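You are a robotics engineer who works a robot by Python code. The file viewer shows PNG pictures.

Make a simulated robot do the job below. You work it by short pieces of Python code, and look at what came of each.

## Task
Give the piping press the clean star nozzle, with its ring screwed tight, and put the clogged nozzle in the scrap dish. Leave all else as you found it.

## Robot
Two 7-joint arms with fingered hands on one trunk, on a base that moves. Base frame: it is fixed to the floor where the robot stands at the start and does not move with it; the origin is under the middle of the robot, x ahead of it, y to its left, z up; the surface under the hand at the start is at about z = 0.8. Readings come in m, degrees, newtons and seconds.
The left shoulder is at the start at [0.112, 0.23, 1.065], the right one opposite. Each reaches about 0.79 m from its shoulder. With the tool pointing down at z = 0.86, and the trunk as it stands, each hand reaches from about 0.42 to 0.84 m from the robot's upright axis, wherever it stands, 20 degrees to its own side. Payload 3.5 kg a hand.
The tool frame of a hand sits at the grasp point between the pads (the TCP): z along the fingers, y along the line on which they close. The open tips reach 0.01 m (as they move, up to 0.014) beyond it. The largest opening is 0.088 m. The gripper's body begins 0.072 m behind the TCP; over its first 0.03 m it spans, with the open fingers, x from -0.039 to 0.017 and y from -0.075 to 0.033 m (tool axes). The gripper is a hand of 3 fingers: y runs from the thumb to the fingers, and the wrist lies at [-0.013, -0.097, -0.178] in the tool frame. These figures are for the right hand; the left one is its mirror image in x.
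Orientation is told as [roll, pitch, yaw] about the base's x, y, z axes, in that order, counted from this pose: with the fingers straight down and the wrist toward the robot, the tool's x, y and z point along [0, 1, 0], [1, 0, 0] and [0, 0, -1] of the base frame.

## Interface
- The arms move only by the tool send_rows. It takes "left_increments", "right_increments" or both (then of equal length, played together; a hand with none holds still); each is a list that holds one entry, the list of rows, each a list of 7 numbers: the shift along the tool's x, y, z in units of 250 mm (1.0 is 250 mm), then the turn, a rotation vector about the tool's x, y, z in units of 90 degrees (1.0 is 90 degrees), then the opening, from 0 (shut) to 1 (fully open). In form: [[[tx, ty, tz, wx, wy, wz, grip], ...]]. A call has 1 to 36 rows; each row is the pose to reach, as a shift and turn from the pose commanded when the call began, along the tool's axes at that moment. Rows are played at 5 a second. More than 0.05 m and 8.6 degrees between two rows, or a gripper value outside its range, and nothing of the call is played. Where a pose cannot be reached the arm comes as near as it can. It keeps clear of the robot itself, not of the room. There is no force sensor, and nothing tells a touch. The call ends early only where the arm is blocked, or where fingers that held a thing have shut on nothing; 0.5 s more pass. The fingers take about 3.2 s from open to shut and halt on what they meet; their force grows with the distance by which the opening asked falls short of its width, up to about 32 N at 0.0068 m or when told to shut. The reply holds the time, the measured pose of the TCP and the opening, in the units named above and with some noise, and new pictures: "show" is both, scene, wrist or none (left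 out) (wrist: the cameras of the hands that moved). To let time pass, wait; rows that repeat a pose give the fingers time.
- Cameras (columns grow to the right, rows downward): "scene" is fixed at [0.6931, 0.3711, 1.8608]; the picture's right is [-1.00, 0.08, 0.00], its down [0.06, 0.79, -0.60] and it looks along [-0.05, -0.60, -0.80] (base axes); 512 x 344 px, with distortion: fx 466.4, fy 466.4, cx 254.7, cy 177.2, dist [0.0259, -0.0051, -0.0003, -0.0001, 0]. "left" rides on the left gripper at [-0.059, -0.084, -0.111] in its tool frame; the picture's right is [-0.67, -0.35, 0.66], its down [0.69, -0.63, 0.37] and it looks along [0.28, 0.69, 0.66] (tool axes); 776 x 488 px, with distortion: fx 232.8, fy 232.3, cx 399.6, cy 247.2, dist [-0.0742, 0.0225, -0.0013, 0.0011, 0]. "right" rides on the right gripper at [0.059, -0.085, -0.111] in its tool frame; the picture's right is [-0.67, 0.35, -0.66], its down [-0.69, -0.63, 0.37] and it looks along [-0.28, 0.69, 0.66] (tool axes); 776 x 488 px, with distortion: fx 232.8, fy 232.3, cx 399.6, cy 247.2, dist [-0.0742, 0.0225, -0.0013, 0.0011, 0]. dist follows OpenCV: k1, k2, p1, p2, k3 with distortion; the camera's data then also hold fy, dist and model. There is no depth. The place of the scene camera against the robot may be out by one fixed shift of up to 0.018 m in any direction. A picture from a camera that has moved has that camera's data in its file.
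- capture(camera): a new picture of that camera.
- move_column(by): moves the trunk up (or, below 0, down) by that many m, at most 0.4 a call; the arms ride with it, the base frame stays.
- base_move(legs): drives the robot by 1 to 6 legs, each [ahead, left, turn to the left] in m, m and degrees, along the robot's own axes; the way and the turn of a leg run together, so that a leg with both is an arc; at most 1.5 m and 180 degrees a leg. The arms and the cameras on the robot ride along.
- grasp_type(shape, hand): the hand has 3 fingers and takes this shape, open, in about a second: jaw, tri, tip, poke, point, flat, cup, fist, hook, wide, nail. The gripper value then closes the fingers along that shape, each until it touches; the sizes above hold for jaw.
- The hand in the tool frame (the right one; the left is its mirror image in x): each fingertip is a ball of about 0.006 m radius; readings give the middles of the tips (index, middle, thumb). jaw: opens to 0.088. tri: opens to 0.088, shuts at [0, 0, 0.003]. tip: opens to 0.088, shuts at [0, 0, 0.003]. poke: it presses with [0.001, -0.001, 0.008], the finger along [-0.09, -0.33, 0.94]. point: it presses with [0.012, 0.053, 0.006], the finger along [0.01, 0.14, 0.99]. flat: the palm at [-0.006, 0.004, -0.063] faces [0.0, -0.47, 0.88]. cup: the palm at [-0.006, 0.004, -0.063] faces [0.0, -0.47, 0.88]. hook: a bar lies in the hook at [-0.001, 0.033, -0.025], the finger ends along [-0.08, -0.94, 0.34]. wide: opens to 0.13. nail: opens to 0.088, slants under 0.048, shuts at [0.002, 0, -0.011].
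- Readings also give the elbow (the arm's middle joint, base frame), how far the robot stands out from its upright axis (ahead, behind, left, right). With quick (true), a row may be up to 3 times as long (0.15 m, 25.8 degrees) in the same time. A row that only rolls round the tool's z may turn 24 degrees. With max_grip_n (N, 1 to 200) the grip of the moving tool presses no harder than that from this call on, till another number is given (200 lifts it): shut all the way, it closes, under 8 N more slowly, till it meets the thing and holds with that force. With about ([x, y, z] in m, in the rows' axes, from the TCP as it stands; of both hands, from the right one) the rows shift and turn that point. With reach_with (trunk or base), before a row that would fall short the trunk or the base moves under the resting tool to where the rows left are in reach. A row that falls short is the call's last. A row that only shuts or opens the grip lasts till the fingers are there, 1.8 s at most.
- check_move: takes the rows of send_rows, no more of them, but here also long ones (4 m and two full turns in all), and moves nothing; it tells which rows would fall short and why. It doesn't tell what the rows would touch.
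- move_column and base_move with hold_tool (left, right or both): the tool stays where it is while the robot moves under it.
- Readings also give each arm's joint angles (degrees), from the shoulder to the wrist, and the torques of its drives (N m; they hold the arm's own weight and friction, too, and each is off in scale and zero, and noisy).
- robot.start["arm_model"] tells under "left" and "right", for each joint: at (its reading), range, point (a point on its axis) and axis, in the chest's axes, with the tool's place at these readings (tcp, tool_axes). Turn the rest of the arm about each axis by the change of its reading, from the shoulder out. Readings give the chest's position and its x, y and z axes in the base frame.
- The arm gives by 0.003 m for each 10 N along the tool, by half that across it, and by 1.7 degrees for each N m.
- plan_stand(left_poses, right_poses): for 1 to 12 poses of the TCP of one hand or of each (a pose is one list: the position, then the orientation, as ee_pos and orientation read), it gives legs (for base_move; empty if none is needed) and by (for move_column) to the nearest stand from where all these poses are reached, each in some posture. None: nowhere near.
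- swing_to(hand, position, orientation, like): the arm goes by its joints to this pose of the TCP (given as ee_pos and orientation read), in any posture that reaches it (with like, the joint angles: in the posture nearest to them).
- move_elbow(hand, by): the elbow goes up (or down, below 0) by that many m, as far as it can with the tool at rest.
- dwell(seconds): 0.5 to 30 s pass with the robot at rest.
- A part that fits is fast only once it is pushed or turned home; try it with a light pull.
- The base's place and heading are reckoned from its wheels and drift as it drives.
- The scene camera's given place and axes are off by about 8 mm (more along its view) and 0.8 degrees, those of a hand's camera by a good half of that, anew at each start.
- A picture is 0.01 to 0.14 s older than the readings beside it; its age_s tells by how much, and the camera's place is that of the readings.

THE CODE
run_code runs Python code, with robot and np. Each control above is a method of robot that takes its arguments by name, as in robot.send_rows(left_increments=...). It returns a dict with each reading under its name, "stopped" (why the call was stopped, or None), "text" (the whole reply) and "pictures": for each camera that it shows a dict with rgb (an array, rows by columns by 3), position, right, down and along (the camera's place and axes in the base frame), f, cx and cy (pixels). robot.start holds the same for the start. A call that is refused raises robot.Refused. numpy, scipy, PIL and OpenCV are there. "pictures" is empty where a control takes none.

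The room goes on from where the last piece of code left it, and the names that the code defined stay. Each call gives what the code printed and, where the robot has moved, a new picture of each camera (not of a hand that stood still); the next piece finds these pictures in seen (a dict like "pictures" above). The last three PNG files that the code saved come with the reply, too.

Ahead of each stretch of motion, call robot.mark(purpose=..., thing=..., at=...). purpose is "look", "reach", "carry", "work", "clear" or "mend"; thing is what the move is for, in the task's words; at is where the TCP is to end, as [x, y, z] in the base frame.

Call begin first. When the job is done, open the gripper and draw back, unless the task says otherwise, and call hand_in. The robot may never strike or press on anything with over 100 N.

Request:
begin()

```text
The code runs in /workdir/runs/start0.
t: 0.0
left_ee_pos: [0.5265, 0.0342, 0.9401]
left_orientation: [0.1, 0.1, 0.0]
left_width: 0.0878
left_shape: jaw
left_fingertips: [[-0.0047, 0.0496, 0.0021], [0.0094, 0.0493, 0.0037], [0.0003, -0.0498, 0.001]]
left_joint angles: [136.5, 49.5, -105.5, 114.3, 98.4, -76.5, 119.7]
left_joint torques: [17.21, 3.41, 4.71, -1.96, -0.47, -0.07, -0.02]
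left_elbow: [0.3557, 0.3059, 1.2288]
right_ee_pos: [0.4026, -0.3409, 1.0303]
right_orientation: [0.1, 0.1, 0.0]
right_width: 0.0873
right_shape: jaw
right_fingertips: [[0.0047, 0.0491, 0.0022], [-0.0087, 0.0506, 0.0031], [-0.0007, -0.0501, 0.0015]]
right_joint angles: [56.7, 145.1, -29.5, 134.3, 132.2, -50.6, 44.8]
right_joint torques: [2.04, 5.09, 3.55, -4.12, -0.08, 0.25, 0.0]
right_elbow: [0.0294, -0.4407, 1.2517]
trunk travel left (down, up): [-0.132, 0.322]
robot x, y, heading: [0.0002, -0.002, 0.0]
stands out: [0.59, 0.237, 0.37, 0.515]
chest position: [0.0546, -0.001, 1.0468]
chest axes: [[0.9621, 0.0003, -0.2728], [0.0, 1.0, 0.001], [0.2728, -0.0009, 0.9621]]
at 0 s; pictures: scene, right, left
```

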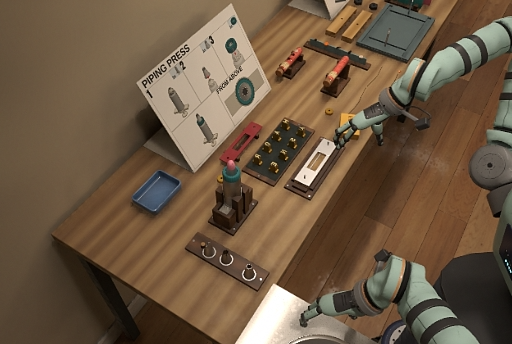

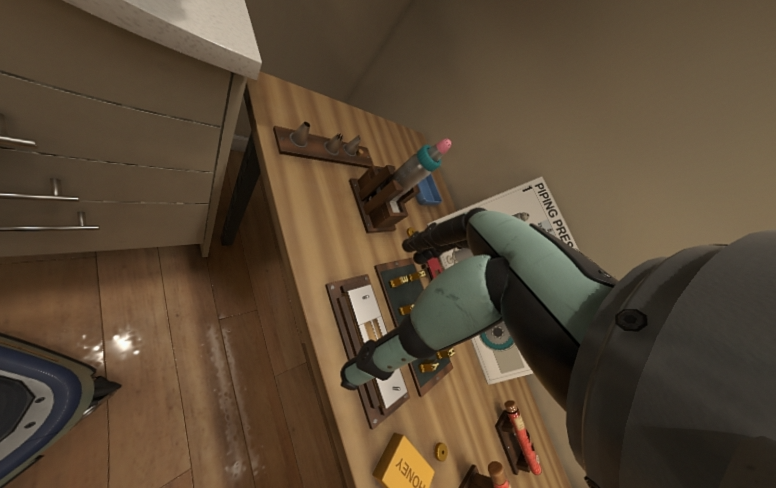

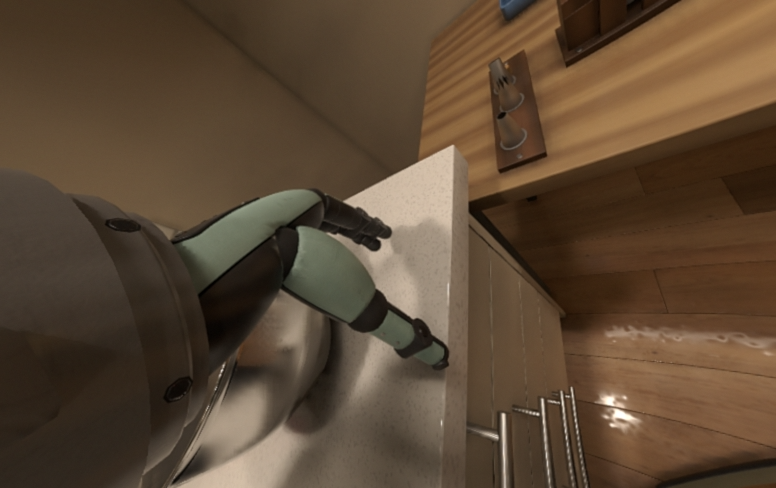

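```python
import numpy as np, cv2, json
from PIL import Image
print(robot.start.keys())
print(robot.start['arm_model'])
for k,v in robot.start['pictures'].items():
    print(k,{a:b for a,b in v.items() if a!='rgb'})
def crop(p,box,s,name):
    im=Image.fromarray(p['rgb'] if isinstance(p,dict) else p).crop(box)
    im=im.resize((int(im.width*s),int(im.height*s)),Image.LANCZOS); im.save(name)
P=robot.start['pictures']
crop(P['scene'],(120,0,290,180),6,'a.png')
crop(P['scene'],(120,140,300,310),6,'b.png')
crop(P['right'],(260,100,480,250),5,'c.png')
```

```text
dict_keys(['stopped', 'text', 't', 'left_ee_pos', 'left_orientation', 'left_width', 'left_shape', 'left_fingertips', 'left_joint angles', 'left_joint torques', 'left_elbow', 'right_ee_pos', 'right_orientation', 'right_width', 'right_shape', 'right_fingertips', 'right_joint angles', 'right_joint torques', 'right_elbow', 'trunk travel left (down, up)', 'robot x, y, heading', 'stands out', 'chest position', 'chest axes', 'pictures', 'arm_model'])
{'left': {'at': [136.51, 49.53, -105.47, 114.28, 98.43, -76.53, 119.66], 'range': [[-66.0, 170.0], [-23.0, 147.0], [-147.0, 147.0], [2.0, 144.0], [-164.0, 164.0], [-164.0, 164.0], [-172.0, 172.0]], 'point': [[0.0363, 0.174, 0.0003], [0.0499, 0.2313, 0.0332], [0.1023, 0.2611, 0.1005], [0.2402, 0.3067, 0.2559], [0.2859, 0.2235, 0.2422], [0.3367, 0.0492, 0.1727], [0.3806, 0.0492, 0.1395]], 'axis': [[0.0007, -0.9556, -0.2946], [-0.7277, -0.2026, 0.6553], [-0.5792, -0.3304, -0.7453], [0.6033, 0.4412, -0.6644], [-0.2617, 0.8965, 0.3576], [-0.8528, 0.4283, -0.2989], [-0.7977, 0.0004, 0.6031]], 'slides': [False, False, False, False, False, False, False], 'tcp': [0.4787, 0.0364, 0.0282], 'tool_axes': [[0.0, 1.0, -0.0007], [0.9617, 0.0002, 0.2741], [0.2741, -0.0007, -0.9617]]}, 'right':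 {'at': [56.74, 145.07, -29.53, 134.34, 132.16, -50.61, 44.76], 'range': [[-66.0, 170.0], [-23.0, 147.0], [-147.0, 147.0], [2.0, 144.0], [-164.0, 164.0], [-164.0, 164.0], [-172.0, 172.0]], 'point': [[0.0362, -0.172, 0.0007], [0.0528, -0.2367, 0.0094], [0.0063, -0.2958, 0.0594], [-0.0793, -0.4376, 0.193], [0.0116, -0.421, 0.219], [0.1929, -0.3512, 0.2248], [0.2368, -0.3512, 0.1917]], 'axis': [[-0.0012, -0.9551, 0.2964], [-0.5459, -0.2477, -0.8004], [-0.5155, -0.6538, 0.5539], [-0.3057, 0.7442, 0.594], [0.9328, 0.3591, 0.0301], [0.7668, -0.6144, 0.1859], [0.798, -0.0006, -0.6027]], 'slides': [False, False, False, False, False, False, False], 'tcp': [0.3349, -0.3387, 0.0804], 'tool_axes': [[-0.0002, 1.0, -0.0013], [0.9616, 0.0005, 0.2745], [0.2745, -0.0012, -0.9616]]}}
scene {'position': array([0.6931, 0.3711, 1.8608]), 'right': array([-0.9972,  0.0752,  0.    ]), 'down': array([ 0.0599,  0.7943, -0.6046]), 'along': array([-0.0455, -0.6029, -0.7965]), 'f': 466.4, 'cx': 254.7, 'cy': 177.2, 'fy': 466.4, 'dist': array([ 0.0259, -0.0051, -0.0003, -0.0001,  0.    ]), 'model': 'radial', 'age_s': 0.112}
right {'position': array([ 0.3171, -0.2808,  1.1415]), 'right': array([ 0.3505, -0.6692,  0.6552]), 'down': array([-0.6291, -0.6865, -0.3647]), 'along': array([ 0.6938, -0.2844, -0.6616]), 'f': 232.8, 'cx': 399.6, 'cy': 247.2, 'fy': 232.3, 'dist': array([-0.0742,  0.0225, -0.0013,  0.0011,  0.    ]), 'model': 'radial', 'age_s': 0.089}
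left {'position': array([ 0.4426, -0.0238,  1.052 ]), 'right': array([-0.3501, -0.6696, -0.655 ]), 'down': array([-0.6306,  0.6856, -0.3638]), 'along': array([ 0.6926,  0.2857, -0.6623]), 'f': 232.8, 'cx': 399.6, 'cy': 247.2, 'fy': 232.3, 'dist': array([-0.0742,  0.0225, -0.0013,  0.0011,  0.    ]), 'model': 'radial', 'age_s': 0.098}
at 0 s; pictures: a.png, b.png, c.png
```

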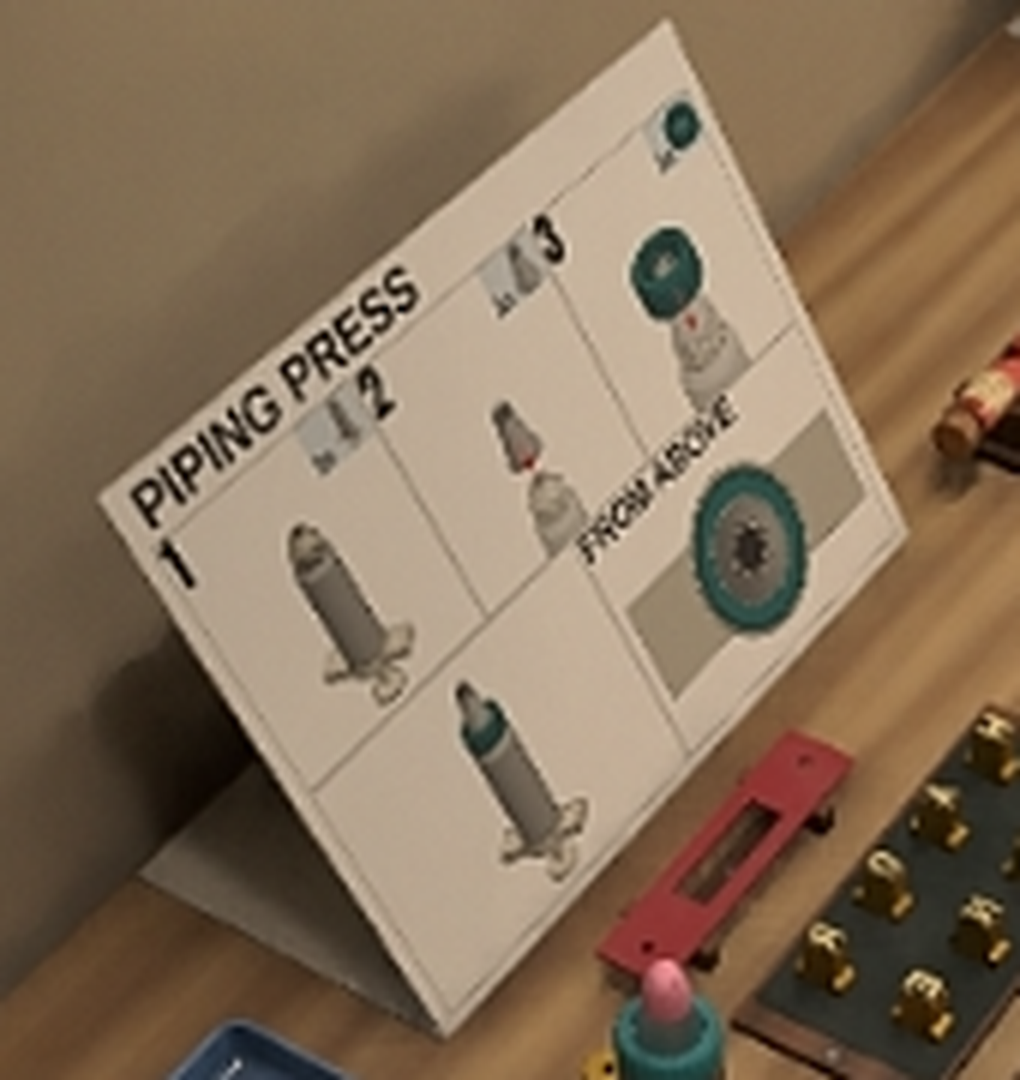

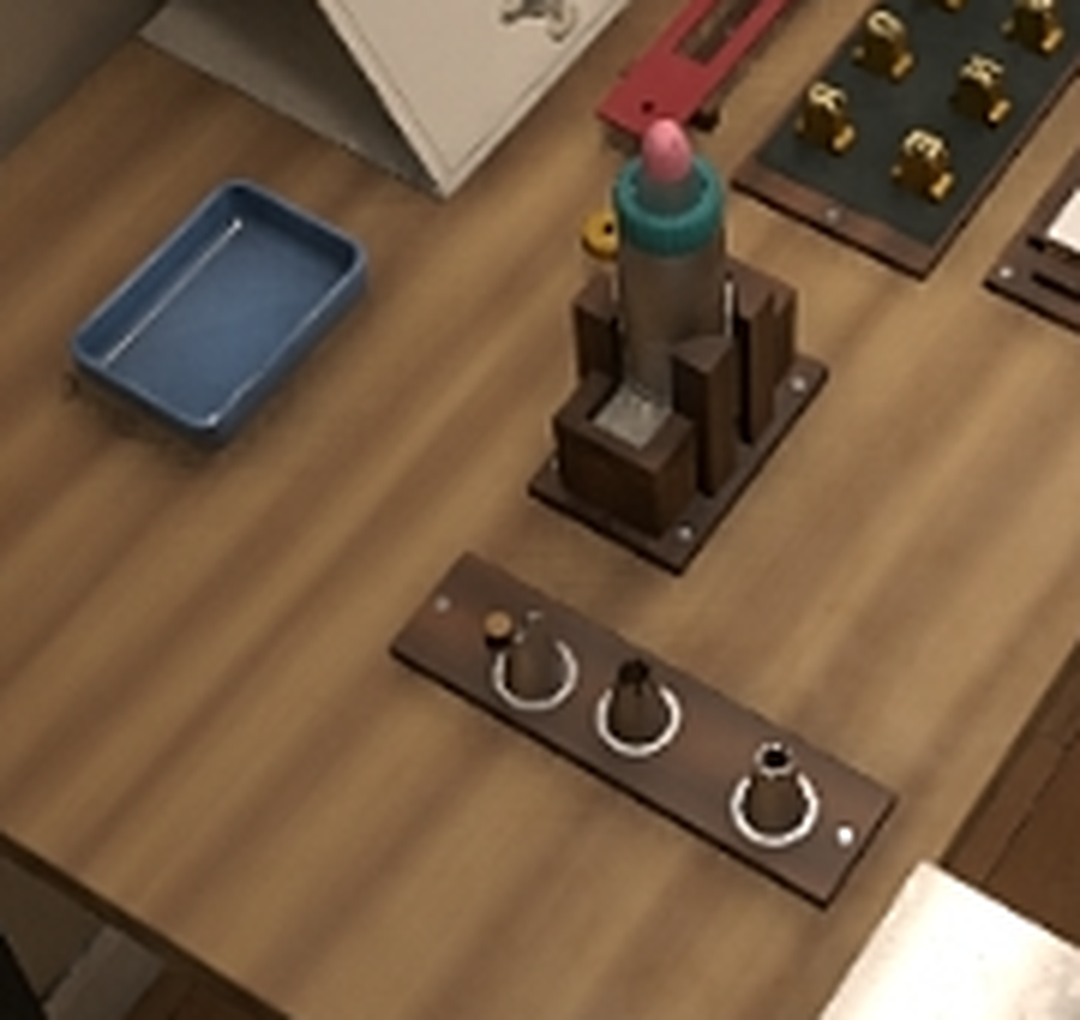

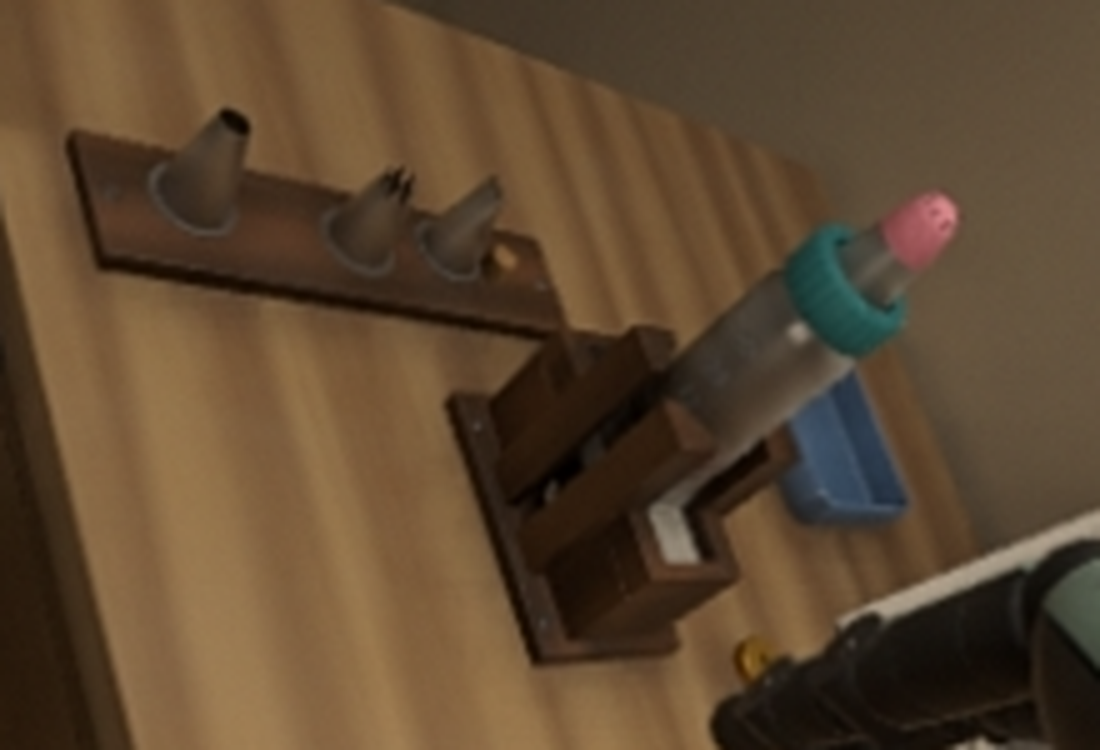

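```python
from scipy.spatial.transform import Rotation as Rot
def avg(cam,n=6):
    ps=[]
    for i in range(n):
        r=robot.capture(camera=cam)
        ps.append(r['pictures'][cam])
    p=dict(ps[-1]); p['rgb']=np.mean([q['rgb'].astype(float) for q in ps],0).round().astype(np.uint8)
    for k in ['position','right','down','along']:
        p[k]=np.mean([q[k] for q in ps],0)
    return p
def Kd(p): return np.array([[p['f'],0,p['cx']],[0,p['fy'],p['cy']],[0,0,1.]]),np.array(p['dist'],float)
def Rc(p): return np.array([p['right'],p['down'],p['along']],float).T
def ray(p,uv):
    K,d=Kd(p)
    x=cv2.undistortPointsIter(np.array([[uv]],float),K,d,None,None,(cv2.TERM_CRITERIA_COUNT,50,0))[0,0]
    v=Rc(p)@np.array([x[0],x[1],1]); return np.array(p['position'],float),v/np.linalg.norm(v)
def proj(p,X):
    K,d=Kd(p); X=np.atleast_2d(X).astype(float)
    Xc=(X-p['position'])@Rc(p)
    return cv2.projectPoints(Xc,np.zeros(3),np.zeros(3),K,d)[0][:,0]
def onz(p,uv,z):
    o,v=ray(p,uv); return o+v*(z-o[2])/v[2]
def tri(obs):
    A=np.zeros((3,3));b=np.zeros(3)
    for p,uv in obs:
        o,v=ray(p,uv);M=np.eye(3)-np.outer(v,v);A+=M;b+=M@o
    X=np.linalg.solve(A,b)
    res=[np.linalg.norm(np.cross(X-ray(p,uv)[0],ray(p,uv)[1])) for p,uv in obs]
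    return X.round(4),np.round(res,4)
def zoom(p,box,s,name,pts=None,grid=10,gain=1.0):
    a=p['rgb'][box[1]:box[3],box[0]:box[2]]
    a=np.clip(255*(a/255.)**(1/gain),0,255).astype(np.uint8)
    im=cv2.resize(a,None,fx=s,fy=s,interpolation=cv2.INTER_CUBIC).copy()
    if grid:
        for x in range((box[0]+grid-1)//grid*grid,box[2],grid):
            X=int((x-box[0]+.5)*s); cv2.line(im,(X,0),(X,8),(255,255,0),1); cv2.putText(im,str(x),(X-12,20),0,0.38,(255,255,0),1)
            for y in range((box[1]+grid-1)//grid*grid,box[3],grid):
                cv2.circle(im,(X,int((y-box[1]+.5)*s)),1,(255,255,0),-1)
        for y in range((box[1]+grid-1)//grid*grid,box[3],grid):
            Y=int((y-box[1]+.5)*s); cv2.line(im,(0,Y),(8,Y),(255,255,0),1); cv2.putText(im,str(y),(10,Y+4),0,0.38,(255,255,0),1)
    if pts is not None:
        for u,v in pts:
            cv2.circle(im,(int(round((u-box[0]+.5)*s)),int(round((v-box[1]+.5)*s))),1,(255,0,0),-1)
    Image.fromarray(im).save(name)
S0=avg('scene');R0=avg('right');L0=avg('left')
zoom(S0,(180,150,280,295),8,'a.png',gain=1.3)
zoom(R0,(270,110,460,240),6,'b.png',gain=1.3)
zoom(L0,(470,0,600,180),6,'c.png',gain=1.3)
print(robot.capture(camera='scene')['t'])
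```

```text
Traceback (most recent call last):
  File "code2", line 50, in <module>
    print(robot.capture(camera='scene')['t'])
          ~~~~~~~~~~~~~~~~~~~~~~~~~~~~~^^^^^
KeyError: 't'
at 0 s; pictures: a.png, b.png, c.png
```

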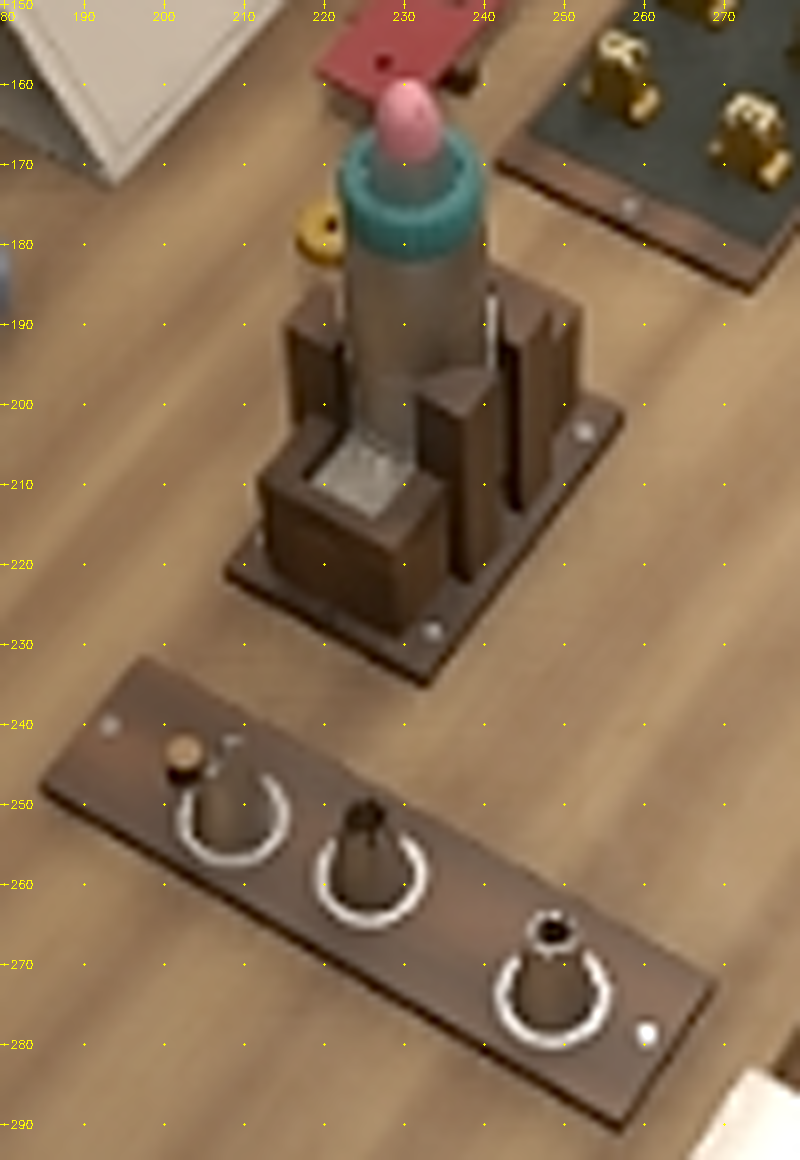

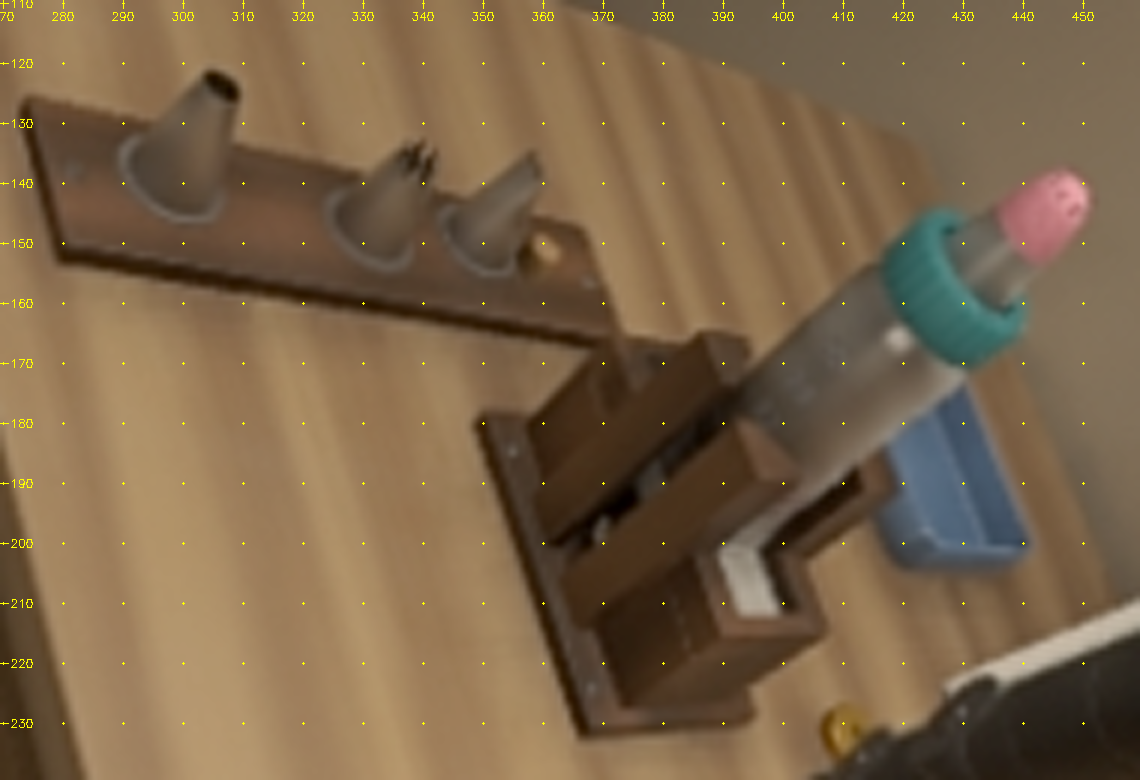

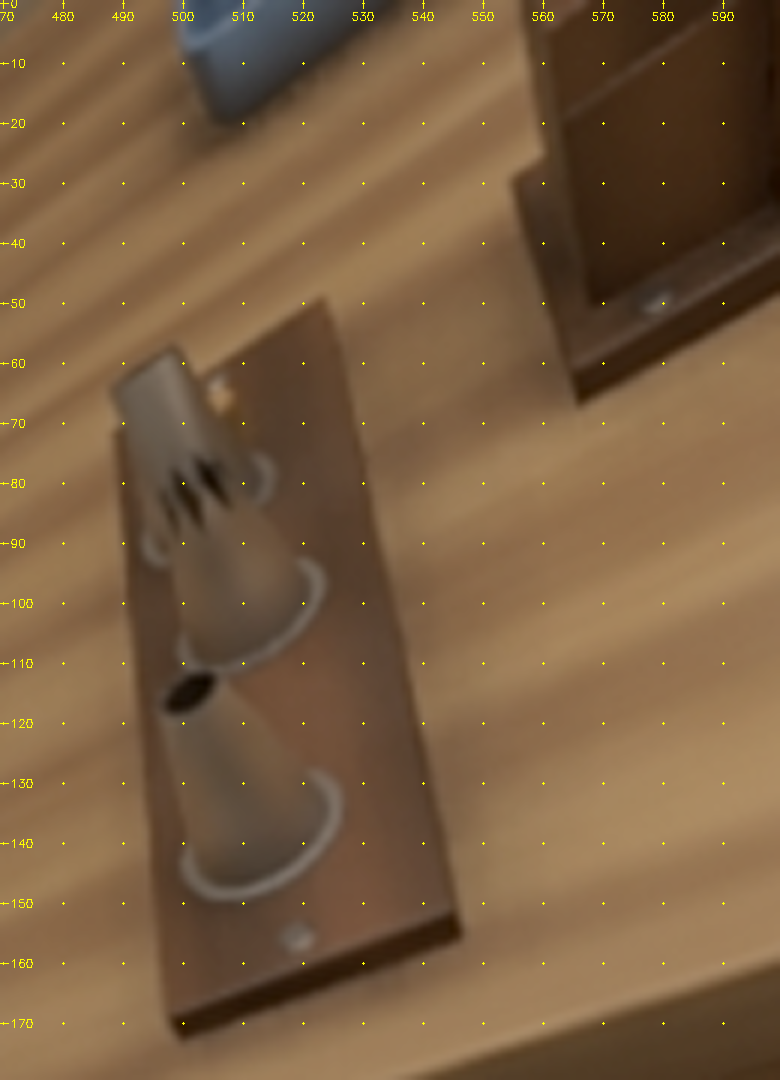

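```python
pts={
'round_tip':[(S0,(248.5,265.8)),(R0,(306.3,123.8)),(L0,(501,114.7))],
'round_base':[(S0,(248.6,273.7)),(R0,(298.3,139.3)),(L0,(513,138))],
'star_tip':[(S0,(225.2,251.2)),(R0,(339.3,135.3)),(L0,(499.5,77.5))],
'star_base':[(S0,(225.8,259)),(R0,(331.5,148.3)),(L0,(511.3,101.7))],
'leaf_base':[(S0,(208.7,251.5)),(R0,(349.7,149.3)),(L0,(504.3,84))],
'screw1':[(S0,(260.3,278.5)),(R0,(281.7,138)),(L0,(519,155.7))],
'screw2':[(S0,(193.2,240)),(R0,(367.7,156.5)),(L0,(505.7,63.3))],
'hscrew':[(S0,(233.6,228.2)),(R0,(355,184.7)),(L0,(578.7,49.7))],
'hscrew2':[(S0,(252.5,203.3)),(R0,(367.8,224.2))],
'pinktip':[(S0,(230.5,161.5)),(R0,(448.5,140.5))],
'ringtop':[(S0,(230.8,171.5)),(R0,(432.5,153.5))],
'peg':[(S0,(202.5,243.5)),(R0,(360.5,151))],
}
for k,o in pts.items():
    print(k,tri(o), tri(o[1:])[0] if len(o)>2 else '')
for uv in [(159,170),(181,182),(155,210),(132,198)]:
    print(onz(S0,uv,0.78))
for uv in [(52,234),(270,286),(276,284),(236,343),(350,327),(193,172),(144,146),(271,89)]:
    print(uv,onz(S0,uv,0.76).round(3),onz(S0,uv,0.9).round(3))
```

```text
round_tip (array([ 0.6725, -0.1323,  0.8551]), array([0.0038, 0.0052, 0.0067])) [ 0.6775 -0.1338  0.8525]
round_base (array([ 0.6732, -0.1325,  0.8141]), array([0.0048, 0.0049, 0.0067])) [ 0.6785 -0.1345  0.8111]
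star_tip (array([ 0.7253, -0.1754,  0.8542]), array([0.0032, 0.0063, 0.0076])) [ 0.7294 -0.1772  0.8526]
star_base (array([ 0.7266, -0.1767,  0.8138]), array([0.0046, 0.0049, 0.0063])) [ 0.7321 -0.1791  0.8111]
leaf_base (array([ 0.7679, -0.1993,  0.815 ]), array([0.0036, 0.0039, 0.0049])) [ 0.7728 -0.2014  0.8129]
screw1 (array([ 0.646 , -0.1178,  0.8126]), array([0.0045, 0.0048, 0.0067])) [ 0.6518 -0.1192  0.8087]
screw2 (array([ 0.8066, -0.2351,  0.8124]), array([0.0021, 0.0042, 0.005 ])) [ 0.8111 -0.2368  0.8102]
hscrew (array([ 0.7029, -0.2628,  0.8123]), array([0.0032, 0.0047, 0.0061])) [ 0.7091 -0.2658  0.8084]
hscrew2 (array([ 0.646 , -0.338 ,  0.8086]), array([0.0009, 0.0009])) 
pinktip (array([ 0.6977, -0.319 ,  1.0154]), array([0.0001, 0.0001])) 
ringtop (array([ 0.6987, -0.318 ,  0.9807]), array([0.0012, 0.0012])) 
peg (array([ 0.7817, -0.2187,  0.8194]), array([0.0014, 0.0014])) 
[ 0.90997131 -0.49464184  0.78      ]
[ 0.84468616 -0.44563666  0.78      ]
[ 0.91415393 -0.35437877  0.78      ]
[ 0.98058008 -0.39973125  0.78      ]
(52, 234) [ 1.19  -0.311  0.76 ] [ 1.127 -0.224  0.9  ]
(270, 286) [ 0.618 -0.117  0.76 ] [ 0.627 -0.055  0.9  ]
(276, 284) [ 0.602 -0.121  0.76 ] [ 0.614 -0.058  0.9  ]
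(236, 343) [0.71  0.018 0.76 ] [0.708 0.063 0.9  ]
(350, 327) [0.438 0.001 0.76 ] [0.47  0.048 0.9  ]
(193, 172) [ 0.813 -0.495  0.76 ] [ 0.797 -0.385  0.9  ]
(144, 146) [ 0.965 -0.61   0.76 ] [ 0.93  -0.485  0.9  ]
(271, 89) [ 0.545 -0.839  0.76 ] [ 0.564 -0.685  0.9  ]
at 0 s; pictures: none, as the robot has not moved
```

```python
print('counter corner',tri([(L0,(453,146)),(R0,(261,63)),(S0,(275,284))]))
zoom(S0,(330,220,512,344),6,'a.png',gain=1.8,grid=20)
zoom(R0,(0,0,388,488),2.4,'b.png',gain=1.5,grid=40)
zoom(L0,(388,140,776,488),3,'c.png',gain=1.6,grid=40)
for uv in [(270,286),(300,236),(340,172),(400,76),(440,12)]:
    print(uv,onz(S0,uv,0.80).round(3))
for uv in [(250,95),(280,215),(320,365),(350,480)]:
    print(uv,onz(R0,uv,0.80).round(3))
for uv in [(159,170),(181,182),(155,210),(132,198)]:
    print(onz(S0,uv,0.82))
```

```text
counter corner (array([ 0.6212, -0.0593,  0.9113]), array([0.0076, 0.0064, 0.0071]))
(270, 286) [ 0.62  -0.099  0.8  ]
(300, 236) [ 0.529 -0.231  0.8  ]
(340, 172) [ 0.386 -0.432  0.8  ]
(400, 76) [ 0.107 -0.826  0.8  ]
(440, 12) [-0.143 -1.178  0.8  ]
(250, 95) [ 0.673 -0.025  0.8  ]
(280, 215) [ 0.531 -0.222  0.8  ]
(320, 365) [ 0.393 -0.409  0.8  ]
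(350, 480) [ 0.301 -0.527  0.8  ]
[ 0.90194499 -0.46260106  0.82      ]
[ 0.83907601 -0.41540954  0.82      ]
[ 0.90597281 -0.32752908  0.82      ]
[ 0.96994055 -0.37120308  0.82      ]
at 0 s; pictures: a.png, b.png, c.png
```

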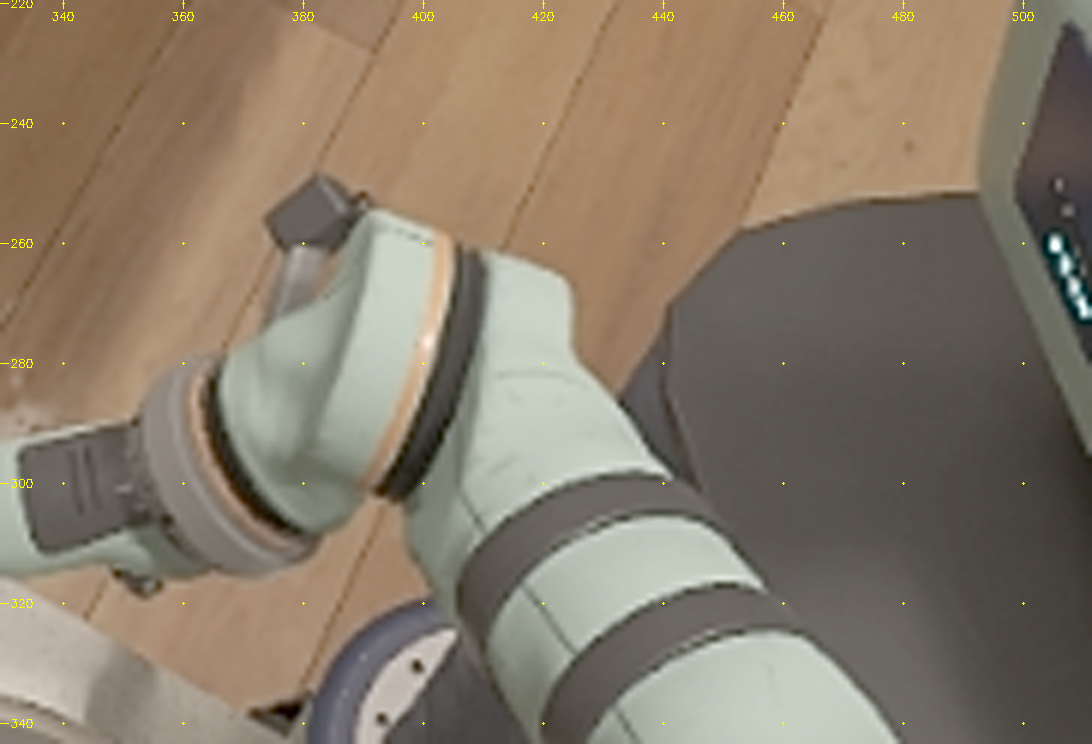

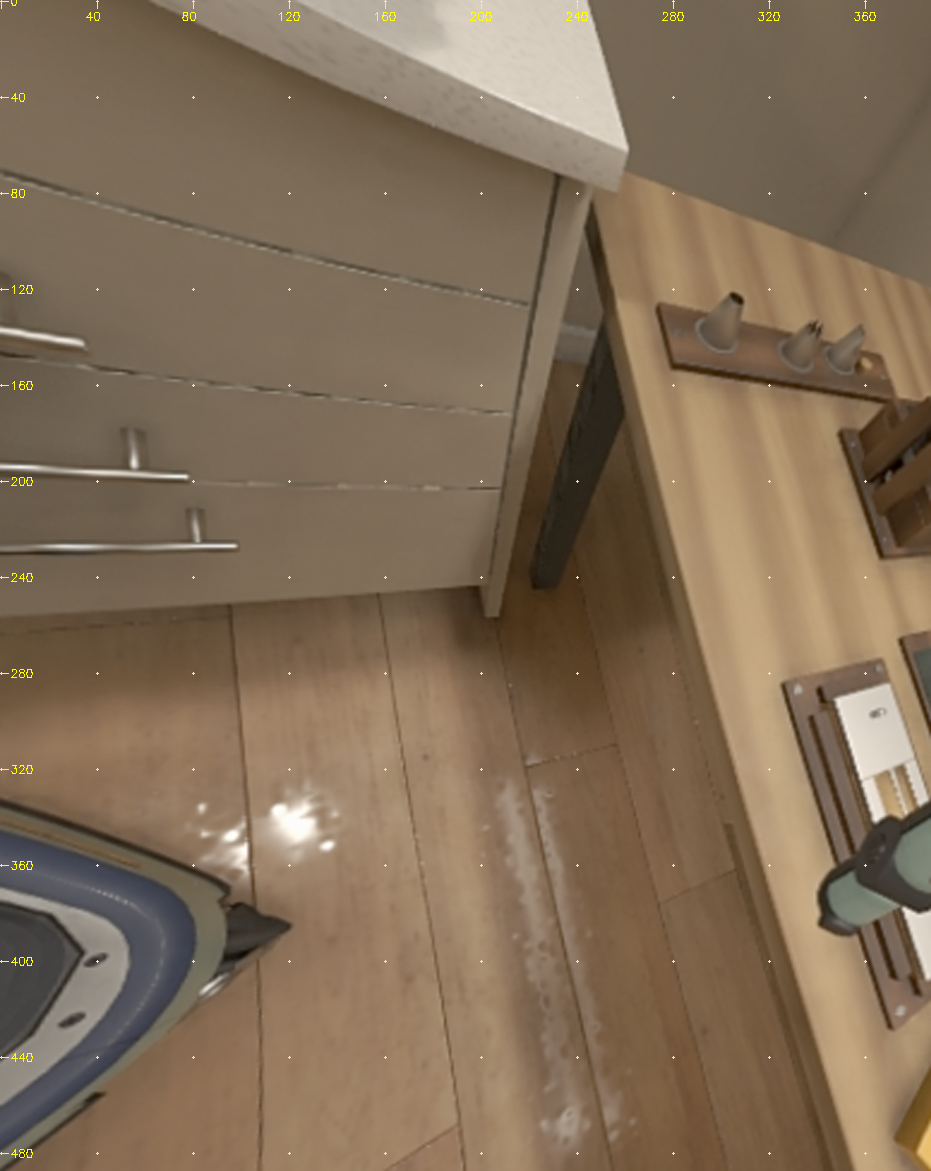

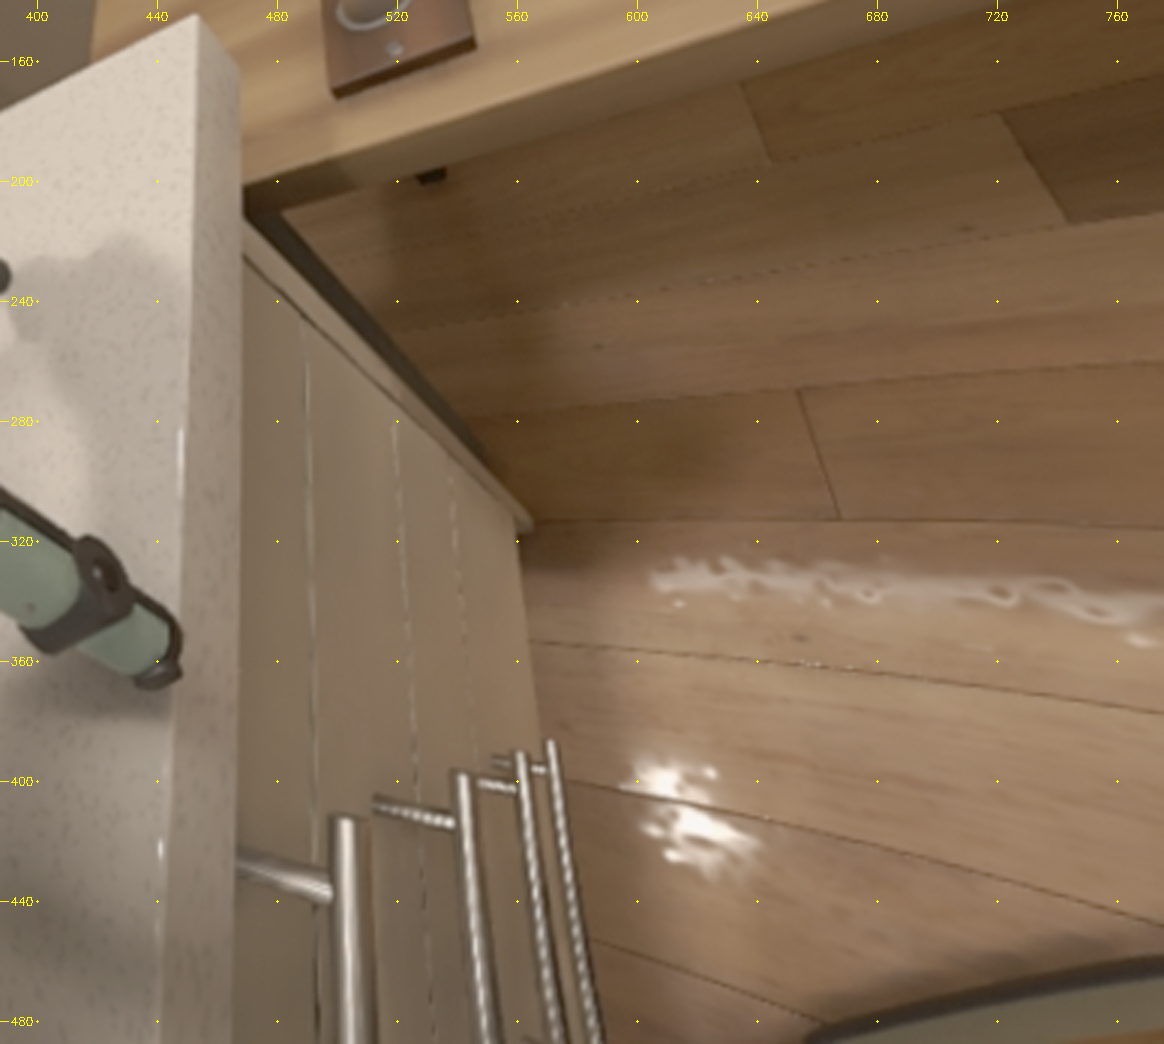

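```python
th=np.radians(-35.3); N=np.array([np.cos(th),np.sin(th),0]); T=np.array([-np.sin(th),np.cos(th),0])
def nt(X): return np.round([X@N,X@T,X[2]],3)
for o in [[(L0,(571.5,387)),(R0,(98,226.5))],[(L0,(561,391)),(R0,(78,198))],[(L0,(541.5,398)),(R0,(35,143))],[(L0,(565,314)),(R0,(207,256))]]:
    X,r=tri(o);print(X,r,nt(X))
X,r=tri([(S0,(371.5,338)),(R0,(120,385))]);print('wheel tip',X,r,nt(X))
X,r=tri([(S0,(393,339)),(R0,(39,399))]);print('screw',X,r,nt(X))
X,r=tri([(S0,(399,330.5)),(R0,(30,425))]);print('screw',X,r,nt(X))
for z in (0.1,0.2,0.3):
    print(z,[onz(R0,uv,z)[:2].round(3).tolist() for uv in [(0,334),(40,346),(92,368),(92,400),(80,420),(40,460),(5,485)]])
    print(z,[onz(L0,uv,z)[:2].round(3).tolist() for uv in [(656,485),(700,470),(770,459)]])
for z in (0.4,0.6,0.7,0.8):
    print(z,[onz(S0,uv,z)[:2].round(3).tolist() for uv in [(490,252),(453,258),(441,271),(440,287),(433,287)]])
```

```text
[0.4517 0.0743 0.3684] [0.0002 0.0002] [0.326 0.322 0.368]
[0.4521 0.0763 0.4925] [0.0009 0.0009] [0.325 0.324 0.492]
[0.4527 0.0783 0.6393] [0.0019 0.0019] [0.324 0.325 0.639]
[ 0.6575 -0.0272 -0.0313] [0.0029 0.0029] [ 0.552  0.358 -0.031]
wheel tip [ 0.2115 -0.1907  0.0612] [0.0095 0.0095] [ 0.283 -0.033  0.061]
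screw [ 0.1771 -0.1293  0.2228] [0.0041 0.0041] [ 0.219 -0.003  0.223]
screw [ 0.1459 -0.1595  0.2145] [0.0041 0.0041] [ 0.211 -0.046  0.214]
0.1 [[0.233, 0.051], [0.234, -0.011], [0.231, -0.121], [0.184, -0.183], [0.151, -0.203], [0.093, -0.218], [0.063, -0.214]]
0.1 [[0.238, 0.109], [0.241, 0.015], [0.238, -0.093]]
0.2 [[0.241, 0.019], [0.242, -0.037], [0.24, -0.136], [0.197, -0.193], [0.167, -0.21], [0.114, -0.224], [0.088, -0.221]]
0.2 [[0.259, 0.095], [0.262, 0.011], [0.259, -0.086]]
0.3 [[0.249, -0.013], [0.25, -0.063], [0.248, -0.151], [0.209, -0.202], [0.183, -0.218], [0.136, -0.23], [0.112, -0.227]]
0.3 [[0.281, 0.081], [0.284, 0.007], [0.281, -0.078]]
0.4 [[-0.183, -0.346], [-0.048, -0.333], [0.009, -0.288], [0.03, -0.232], [0.053, -0.233]]
0.6 [[-0.063, -0.248], [0.053, -0.237], [0.102, -0.198], [0.121, -0.149], [0.141, -0.15]]
0.7 [[-0.003, -0.199], [0.104, -0.188], [0.149, -0.153], [0.166, -0.108], [0.185, -0.109]]
0.8 [[0.057, -0.15], [0.155, -0.14], [0.196, -0.107], [0.212, -0.067], [0.229, -0.068]]
at 0 s; pictures: none, as the robot has not moved
```

```python
from scipy.optimize import least_squares
AM=robot.start['arm_model']
B0=np.array([[0,1,0],[1,0,0],[0,0,-1.]]).T
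def Rori(o): return Rot.from_euler('xyz',o,degrees=True).as_matrix()@B0
def oriR(R): return Rot.from_matrix(R@B0.T).as_euler('xyz',degrees=True)
def fk(h,q,allp=False):
    m=AM[h]; R=np.eye(3); p=np.zeros(3); P=[]
    for i in range(7):
        a=np.array(m['axis'][i]);a=a/np.linalg.norm(a); c=np.array(m['point'][i])
        P.append(R@c+p)
        Ri=cv2.Rodrigues(a*np.radians(q[i]-m['at'][i]))[0]
        p=R@(c-Ri@c)+p; R=R@Ri
    t=R@np.array(m['tcp'])+p; Rt=R@np.array(m['tool_axes']).T
    return (t,Rt,P) if allp else (t,Rt)
C0p=np.array(robot.start['chest position']);C0R=np.array(robot.start['chest axes']).T
def chest(x,y,hd,dz=0):
    Rz=Rot.from_euler('z',hd,degrees=True).as_matrix()
    return Rz@C0p+[x,y,dz],Rz@C0R
def ik(h,C,pos,R,q0,w=2e-4):
    pc=C[1].T@(np.array(pos)-C[0]);Rc_=C[1].T@R
    rg=np.array(AM[h]['range']);q0=np.clip(q0,rg[:,0]+3.01,rg[:,1]-3.01)
    def f(q):
        t,Rt=fk(h,q)
        return np.r_[t-pc,0.2*cv2.Rodrigues(Rt@Rc_.T)[0][:,0],w*np.radians(q-q0)*10]
    s=least_squares(f,q0,bounds=(rg[:,0]+3,rg[:,1]-3),max_nfev=40)
    return s.x,np.linalg.norm(s.fun[:6])
ringp=np.array([0.701,-0.319,0.972])
for adv,hd in [(0.22,-35),(0.22,-22),(0.22,-15)]:
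    b=N*adv-T*0.02;C=chest(b[0],b[1],hd)
    print(adv,hd)
    q0,e=ik('right',C,ringp,Rori([0,0,10]),np.array([120,70,-90,110,100,-70,110.]))
    for sg in (1,-1):
        q=q0.copy()
        for yaw in range(10,10+sg*200,sg*10):
            q,e=ik('right',C,ringp,Rori([0,0,yaw]),q)
            if (yaw-10)%30==0 or e>0.002: print(yaw,q.round(0),round(e,4),(C[1]@fk('right',q,True)[2][3]+C[0]).round(2))
            if e>0.002:break
```

```text
0.22 -35
10 [123.  25. -80.  79. 104. -69.  61.] 0.0 [ 0.39 -0.53  1.15]
40 [113.  22. -67.  70. 117. -73.  17.] 0.0 [ 0.39 -0.54  1.1 ]
70 [111.  13. -57.  48. 136. -94. -18.] 0.0 [ 0.41 -0.5   1.08]
100 [ 121.   -3.  -51.   11.  153. -123.  -46.] 0.0133 [ 0.43 -0.41  1.11]
10 [123.  25. -80.  79. 104. -69.  61.] 0.0 [ 0.39 -0.53  1.15]
-20 [133.  19. -91.  77. 106. -80.  99.] 0.0 [ 0.39 -0.48  1.19]
-50 [ 140.    8. -100.   64.  123.  -95.  127.] 0.0 [ 0.4  -0.42  1.2 ]
-80 [ 140.   -7. -106.   36.  146. -119.  149.] 0.0 [ 0.41 -0.35  1.16]
-90 [ 136.  -19. -105.   12.  151. -133.  154.] 0.0024 [ 0.41 -0.31  1.11]
0.22 -22
10 [121.  45. -85.  97. 101. -70.  73.] 0.0 [ 0.42 -0.56  1.17]
40 [111.  45. -72.  90. 115. -68.  28.] 0.0 [ 0.42 -0.58  1.12]
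70 [105.  38. -62.  75. 136. -84.  -9.] 0.0 [ 0.44 -0.56  1.09]
100 [ 107.   27.  -59.   53.  156. -112.  -32.] 0.0 [ 0.47 -0.51  1.08]
130 [ 118.    3.  -36.    5.  161. -161.  -43.] 0.0087 [ 0.48 -0.38  1.11]
10 [121.  45. -85.  97. 101. -70.  73.] 0.0 [ 0.42 -0.56  1.17]
-20 [132.  38. -95.  95. 105. -83. 111.] 0.0 [ 0.43 -0.52  1.21]
-50 [ 140.   27. -106.   84.  123.  -96.  139.] 0.0 [ 0.43 -0.45  1.23]
-80 [ 144.   14. -116.   66.  148. -110.  160.] 0.0 [ 0.44 -0.39  1.22]
-100 [ 145.   10. -123.   58.  161. -114.  169.] 0.0205 [ 0.45 -0.37  1.21]
0.22 -15
10 [121.  56. -87. 105. 100. -72.  78.] 0.0 [ 0.43 -0.58  1.17]
40 [111.  57. -75.  99. 114. -66.  32.] 0.0 [ 0.43 -0.6   1.13]
70 [104.  51. -65.  85. 136. -80.  -7.] 0.0 [ 0.45 -0.58  1.1 ]
100 [ 104.   41.  -61.   67.  156. -105.  -30.] 0.0 [ 0.48 -0.54  1.08]
120 [  98.   26.  -36.   54.  161. -146.  -19.] 0.0031 [ 0.51 -0.49  1.04]
10 [121.  56. -87. 105. 100. -72.  78.] 0.0 [ 0.43 -0.58  1.17]
-20 [132.  48. -97. 103. 104. -86. 117.] 0.0 [ 0.45 -0.53  1.21]
-50 [ 140.   37. -108.   93.  123.  -98.  145.] 0.0 [ 0.45 -0.46  1.24]
-80 [ 145.   25. -118.   78.  147. -109.  165.] 0.0 [ 0.46 -0.4   1.24]
-100 [ 149.   19. -131.   72.  161. -105.  169.] 0.0217 [ 0.46 -0.37  1.25]
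at 0 s; pictures: none, as the robot has not moved
```

```python
r=robot.plan_stand(left_poses=[[0.701,-0.319,1.0,0,0,-50],[0.701,-0.319,1.07,0,0,-50],[0.90,-0.395,0.83,0,0,-40],[0.729,-0.178,0.83,0,0,-80]],right_poses=[[0.701,-0.319,0.972,0,0,y] for y in (-50,0,50,100)])
print(r)
for sg in (1,-1):
    r=robot.check_move(right_increments=[[[0,0,0,0,0,sg*k*15/90,1] for k in range(1,13)]])
    print(r['text'])
```

```text
{'stopped': None, 'text': 'legs: [[0.3, -0.3, 0.0]]\nby: 0.0', 'legs': [[0.3, -0.3, 0.0]], 'by': 0.0, 'pictures': {}}
right hand would fall short: row 7, 8, 9, 10, 11, 12 (row 7: joint 2, 7 at its end (1 is at the shoulder); short by 0.002 m and 12.0 degrees; another posture of the arm reaches the last pose; with reach_with the robot looks for a place from which the rows are in reach)
right fingertips at the last pose, as now bent (base frame): [[0.352, -0.345, 1.029], [0.351, -0.331, 1.028], [0.451, -0.34, 1.03]]
right hand would fall short: row 6, 7, 8, 9, 10, 11, 12 (row 6: joint 1, 5 at its end (1 is at the shoulder); short by 0.001 m and 13.0 degrees; another posture of the arm reaches the last pose; with reach_with the robot looks for a place from which the rows are in reach)
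right fingertips at the last pose, as now bent (base frame): [[0.352, -0.345, 1.029], [0.351, -0.331, 1.028], [0.451, -0.34, 1.03]]
at 0 s; pictures: scene
```

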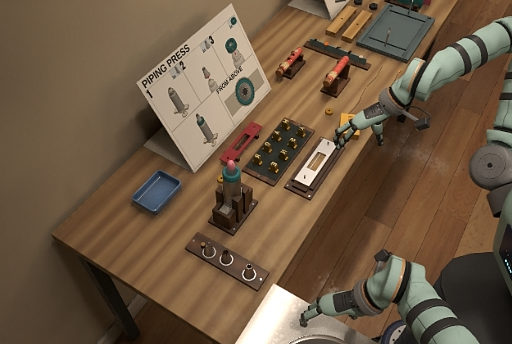

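```python
for adv,tt,hd in [(0.24,-0.02,-25),(0.27,-0.02,-25),(0.27,-0.02,-28)]:
    b=N*adv+T*tt;C=chest(b[0],b[1],hd);print(adv,hd,b)
    for nm,p,o in [('press',[0.701,-0.319,1.0],[0,0,-60]),('above',[0.701,-0.319,1.07],[0,0,-60]),('press',[0.701,-0.319,1.0],[0,0,-85]),('dish',[0.90,-0.395,0.83],[0,0,-50]),('star',[0.729,-0.178,0.83],[0,0,-85]),('star',[0.729,-0.178,0.83],[0,0,-100]),('wait',[0.729,-0.13,1.05],[0,0,-70])]:
        q,e=ik('left',C,p,Rori(o),np.array(AM['left']['at']))
        print(nm,o,q.round(0),round(e,4),(C[1]@fk('left',q,True)[2][3]+C[0]).round(2))
    q0,e=ik('right',C,ringp,Rori([0,0,10]),np.array([120,70,-90,110,100,-70,110.]))
    for sg in (1,-1):
        q=q0.copy()
        for yaw in range(10,10+sg*200,sg*10):
            q,e=ik('right',C,ringp,Rori([0,0,yaw]),q)
            if e>0.002:print(yaw,q.round(0));break
```

```text
0.24 -25 [ 0.18431587 -0.15500858  0.        ]
press [0, 0, -60] [126.  66. -90. 110. 109. -64.  59.] 0.0001 [0.65 0.06 1.19]
above [0, 0, -60] [130.  66. -83. 103. 121. -75.  56.] 0.0001 [0.64 0.06 1.21]
press [0, 0, -85] [111.  65. -72. 103. 123. -69.  23.] 0.0001 [0.67 0.06 1.14]
dish [0, 0, -50] [102.  33. -86.  46. 106. -52.  25.] 0.0002 [ 0.67 -0.09  1.05]
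star [0, 0, -85] [ 94.  86. -89. 116. 114. -40.  -6.] 0.0002 [0.64 0.17 1.1 ]
star [0, 0, -100] [ 82.  82. -73. 110. 129. -54. -26.] 0.0001 [0.64 0.17 1.07]
wait [0, 0, -70] [131. 100. -93. 115. 138. -72.  17.] 0.0001 [0.57 0.21 1.17]
130 [ 120.   -1.  -35.    5.  161. -161.  -42.]
-100 [ 147.    7. -121.   59.  161. -113.  169.]
0.27 -25 [ 0.2088     -0.17234431  0.        ]
press [0, 0, -60] [128.  69. -91. 117. 108. -64.  64.] 0.0 [0.67 0.06 1.2 ]
above [0, 0, -60] [132.  69. -84. 110. 121. -75.  60.] 0.0 [0.66 0.06 1.22]
press [0, 0, -85] [113.  69. -75. 111. 123. -66.  27.] 0.0001 [0.69 0.06 1.15]
dish [0, 0, -50] [104.  41. -92.  62. 101. -48.  36.] 0.0001 [ 0.71 -0.07  1.07]
star [0, 0, -85] [ 99.  90. -96. 123. 111. -36.  -5.] 0.0002 [0.65 0.17 1.12]
star [0, 0, -100] [ 86.  88. -80. 117. 128. -49. -27.] 0.0002 [0.65 0.17 1.09]
wait [0, 0, -70] [137. 105. -97. 120. 139. -74.  18.] 0.0001 [0.58 0.22 1.17]
130 [ 104.   10.  -36.   48.  161. -151.  -24.]
-90 [ 150.    7. -119.   66.  161. -112.  169.]
0.27 -28 [ 0.2088     -0.17234431  0.        ]
press [0, 0, -60] [130.  74. -93. 120. 108. -64.  65.] 0.0 [0.67 0.06 1.2 ]
above [0, 0, -60] [134.  74. -86. 113. 121. -75.  61.] 0.0 [0.67 0.06 1.22]
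press [0, 0, -85] [115.  75. -77. 114. 123. -65.  27.] 0.0001 [0.69 0.06 1.16]
dish [0, 0, -50] [104.  47. -94.  67.  99. -47.  40.] 0.0001 [ 0.72 -0.07  1.08]
star [0, 0, -85] [ 102.   95. -102.  125.  111.  -34.   -6.] 0.0002 [0.65 0.17 1.12]
star [0, 0, -100] [ 90.  93. -87. 119. 130. -45. -31.] 0.0002 [0.65 0.16 1.11]
wait [0, 0, -70] [ 142.  110. -102.  122.  139.  -77.   20.] 0.0001 [0.58 0.21 1.16]
130 [ 109.    2.  -31.   34.  161. -160.  -24.]
-100 [ 150.    5. -119.   63.  161. -109.  169.]
at 0 s; pictures: none, as the robot has not moved
```

```python
zoom(L0,(100,150,480,488),3,'a.png',gain=1.7,grid=20)
zoom(S0,(220,270,400,344),6,'b.png',gain=1.0,grid=20)
zoom(L0,(0,0,480,300),2.4,'c.png',gain=2.0,grid=40)
```

```text
at 0 s; pictures: a.png, b.png, c.png
```

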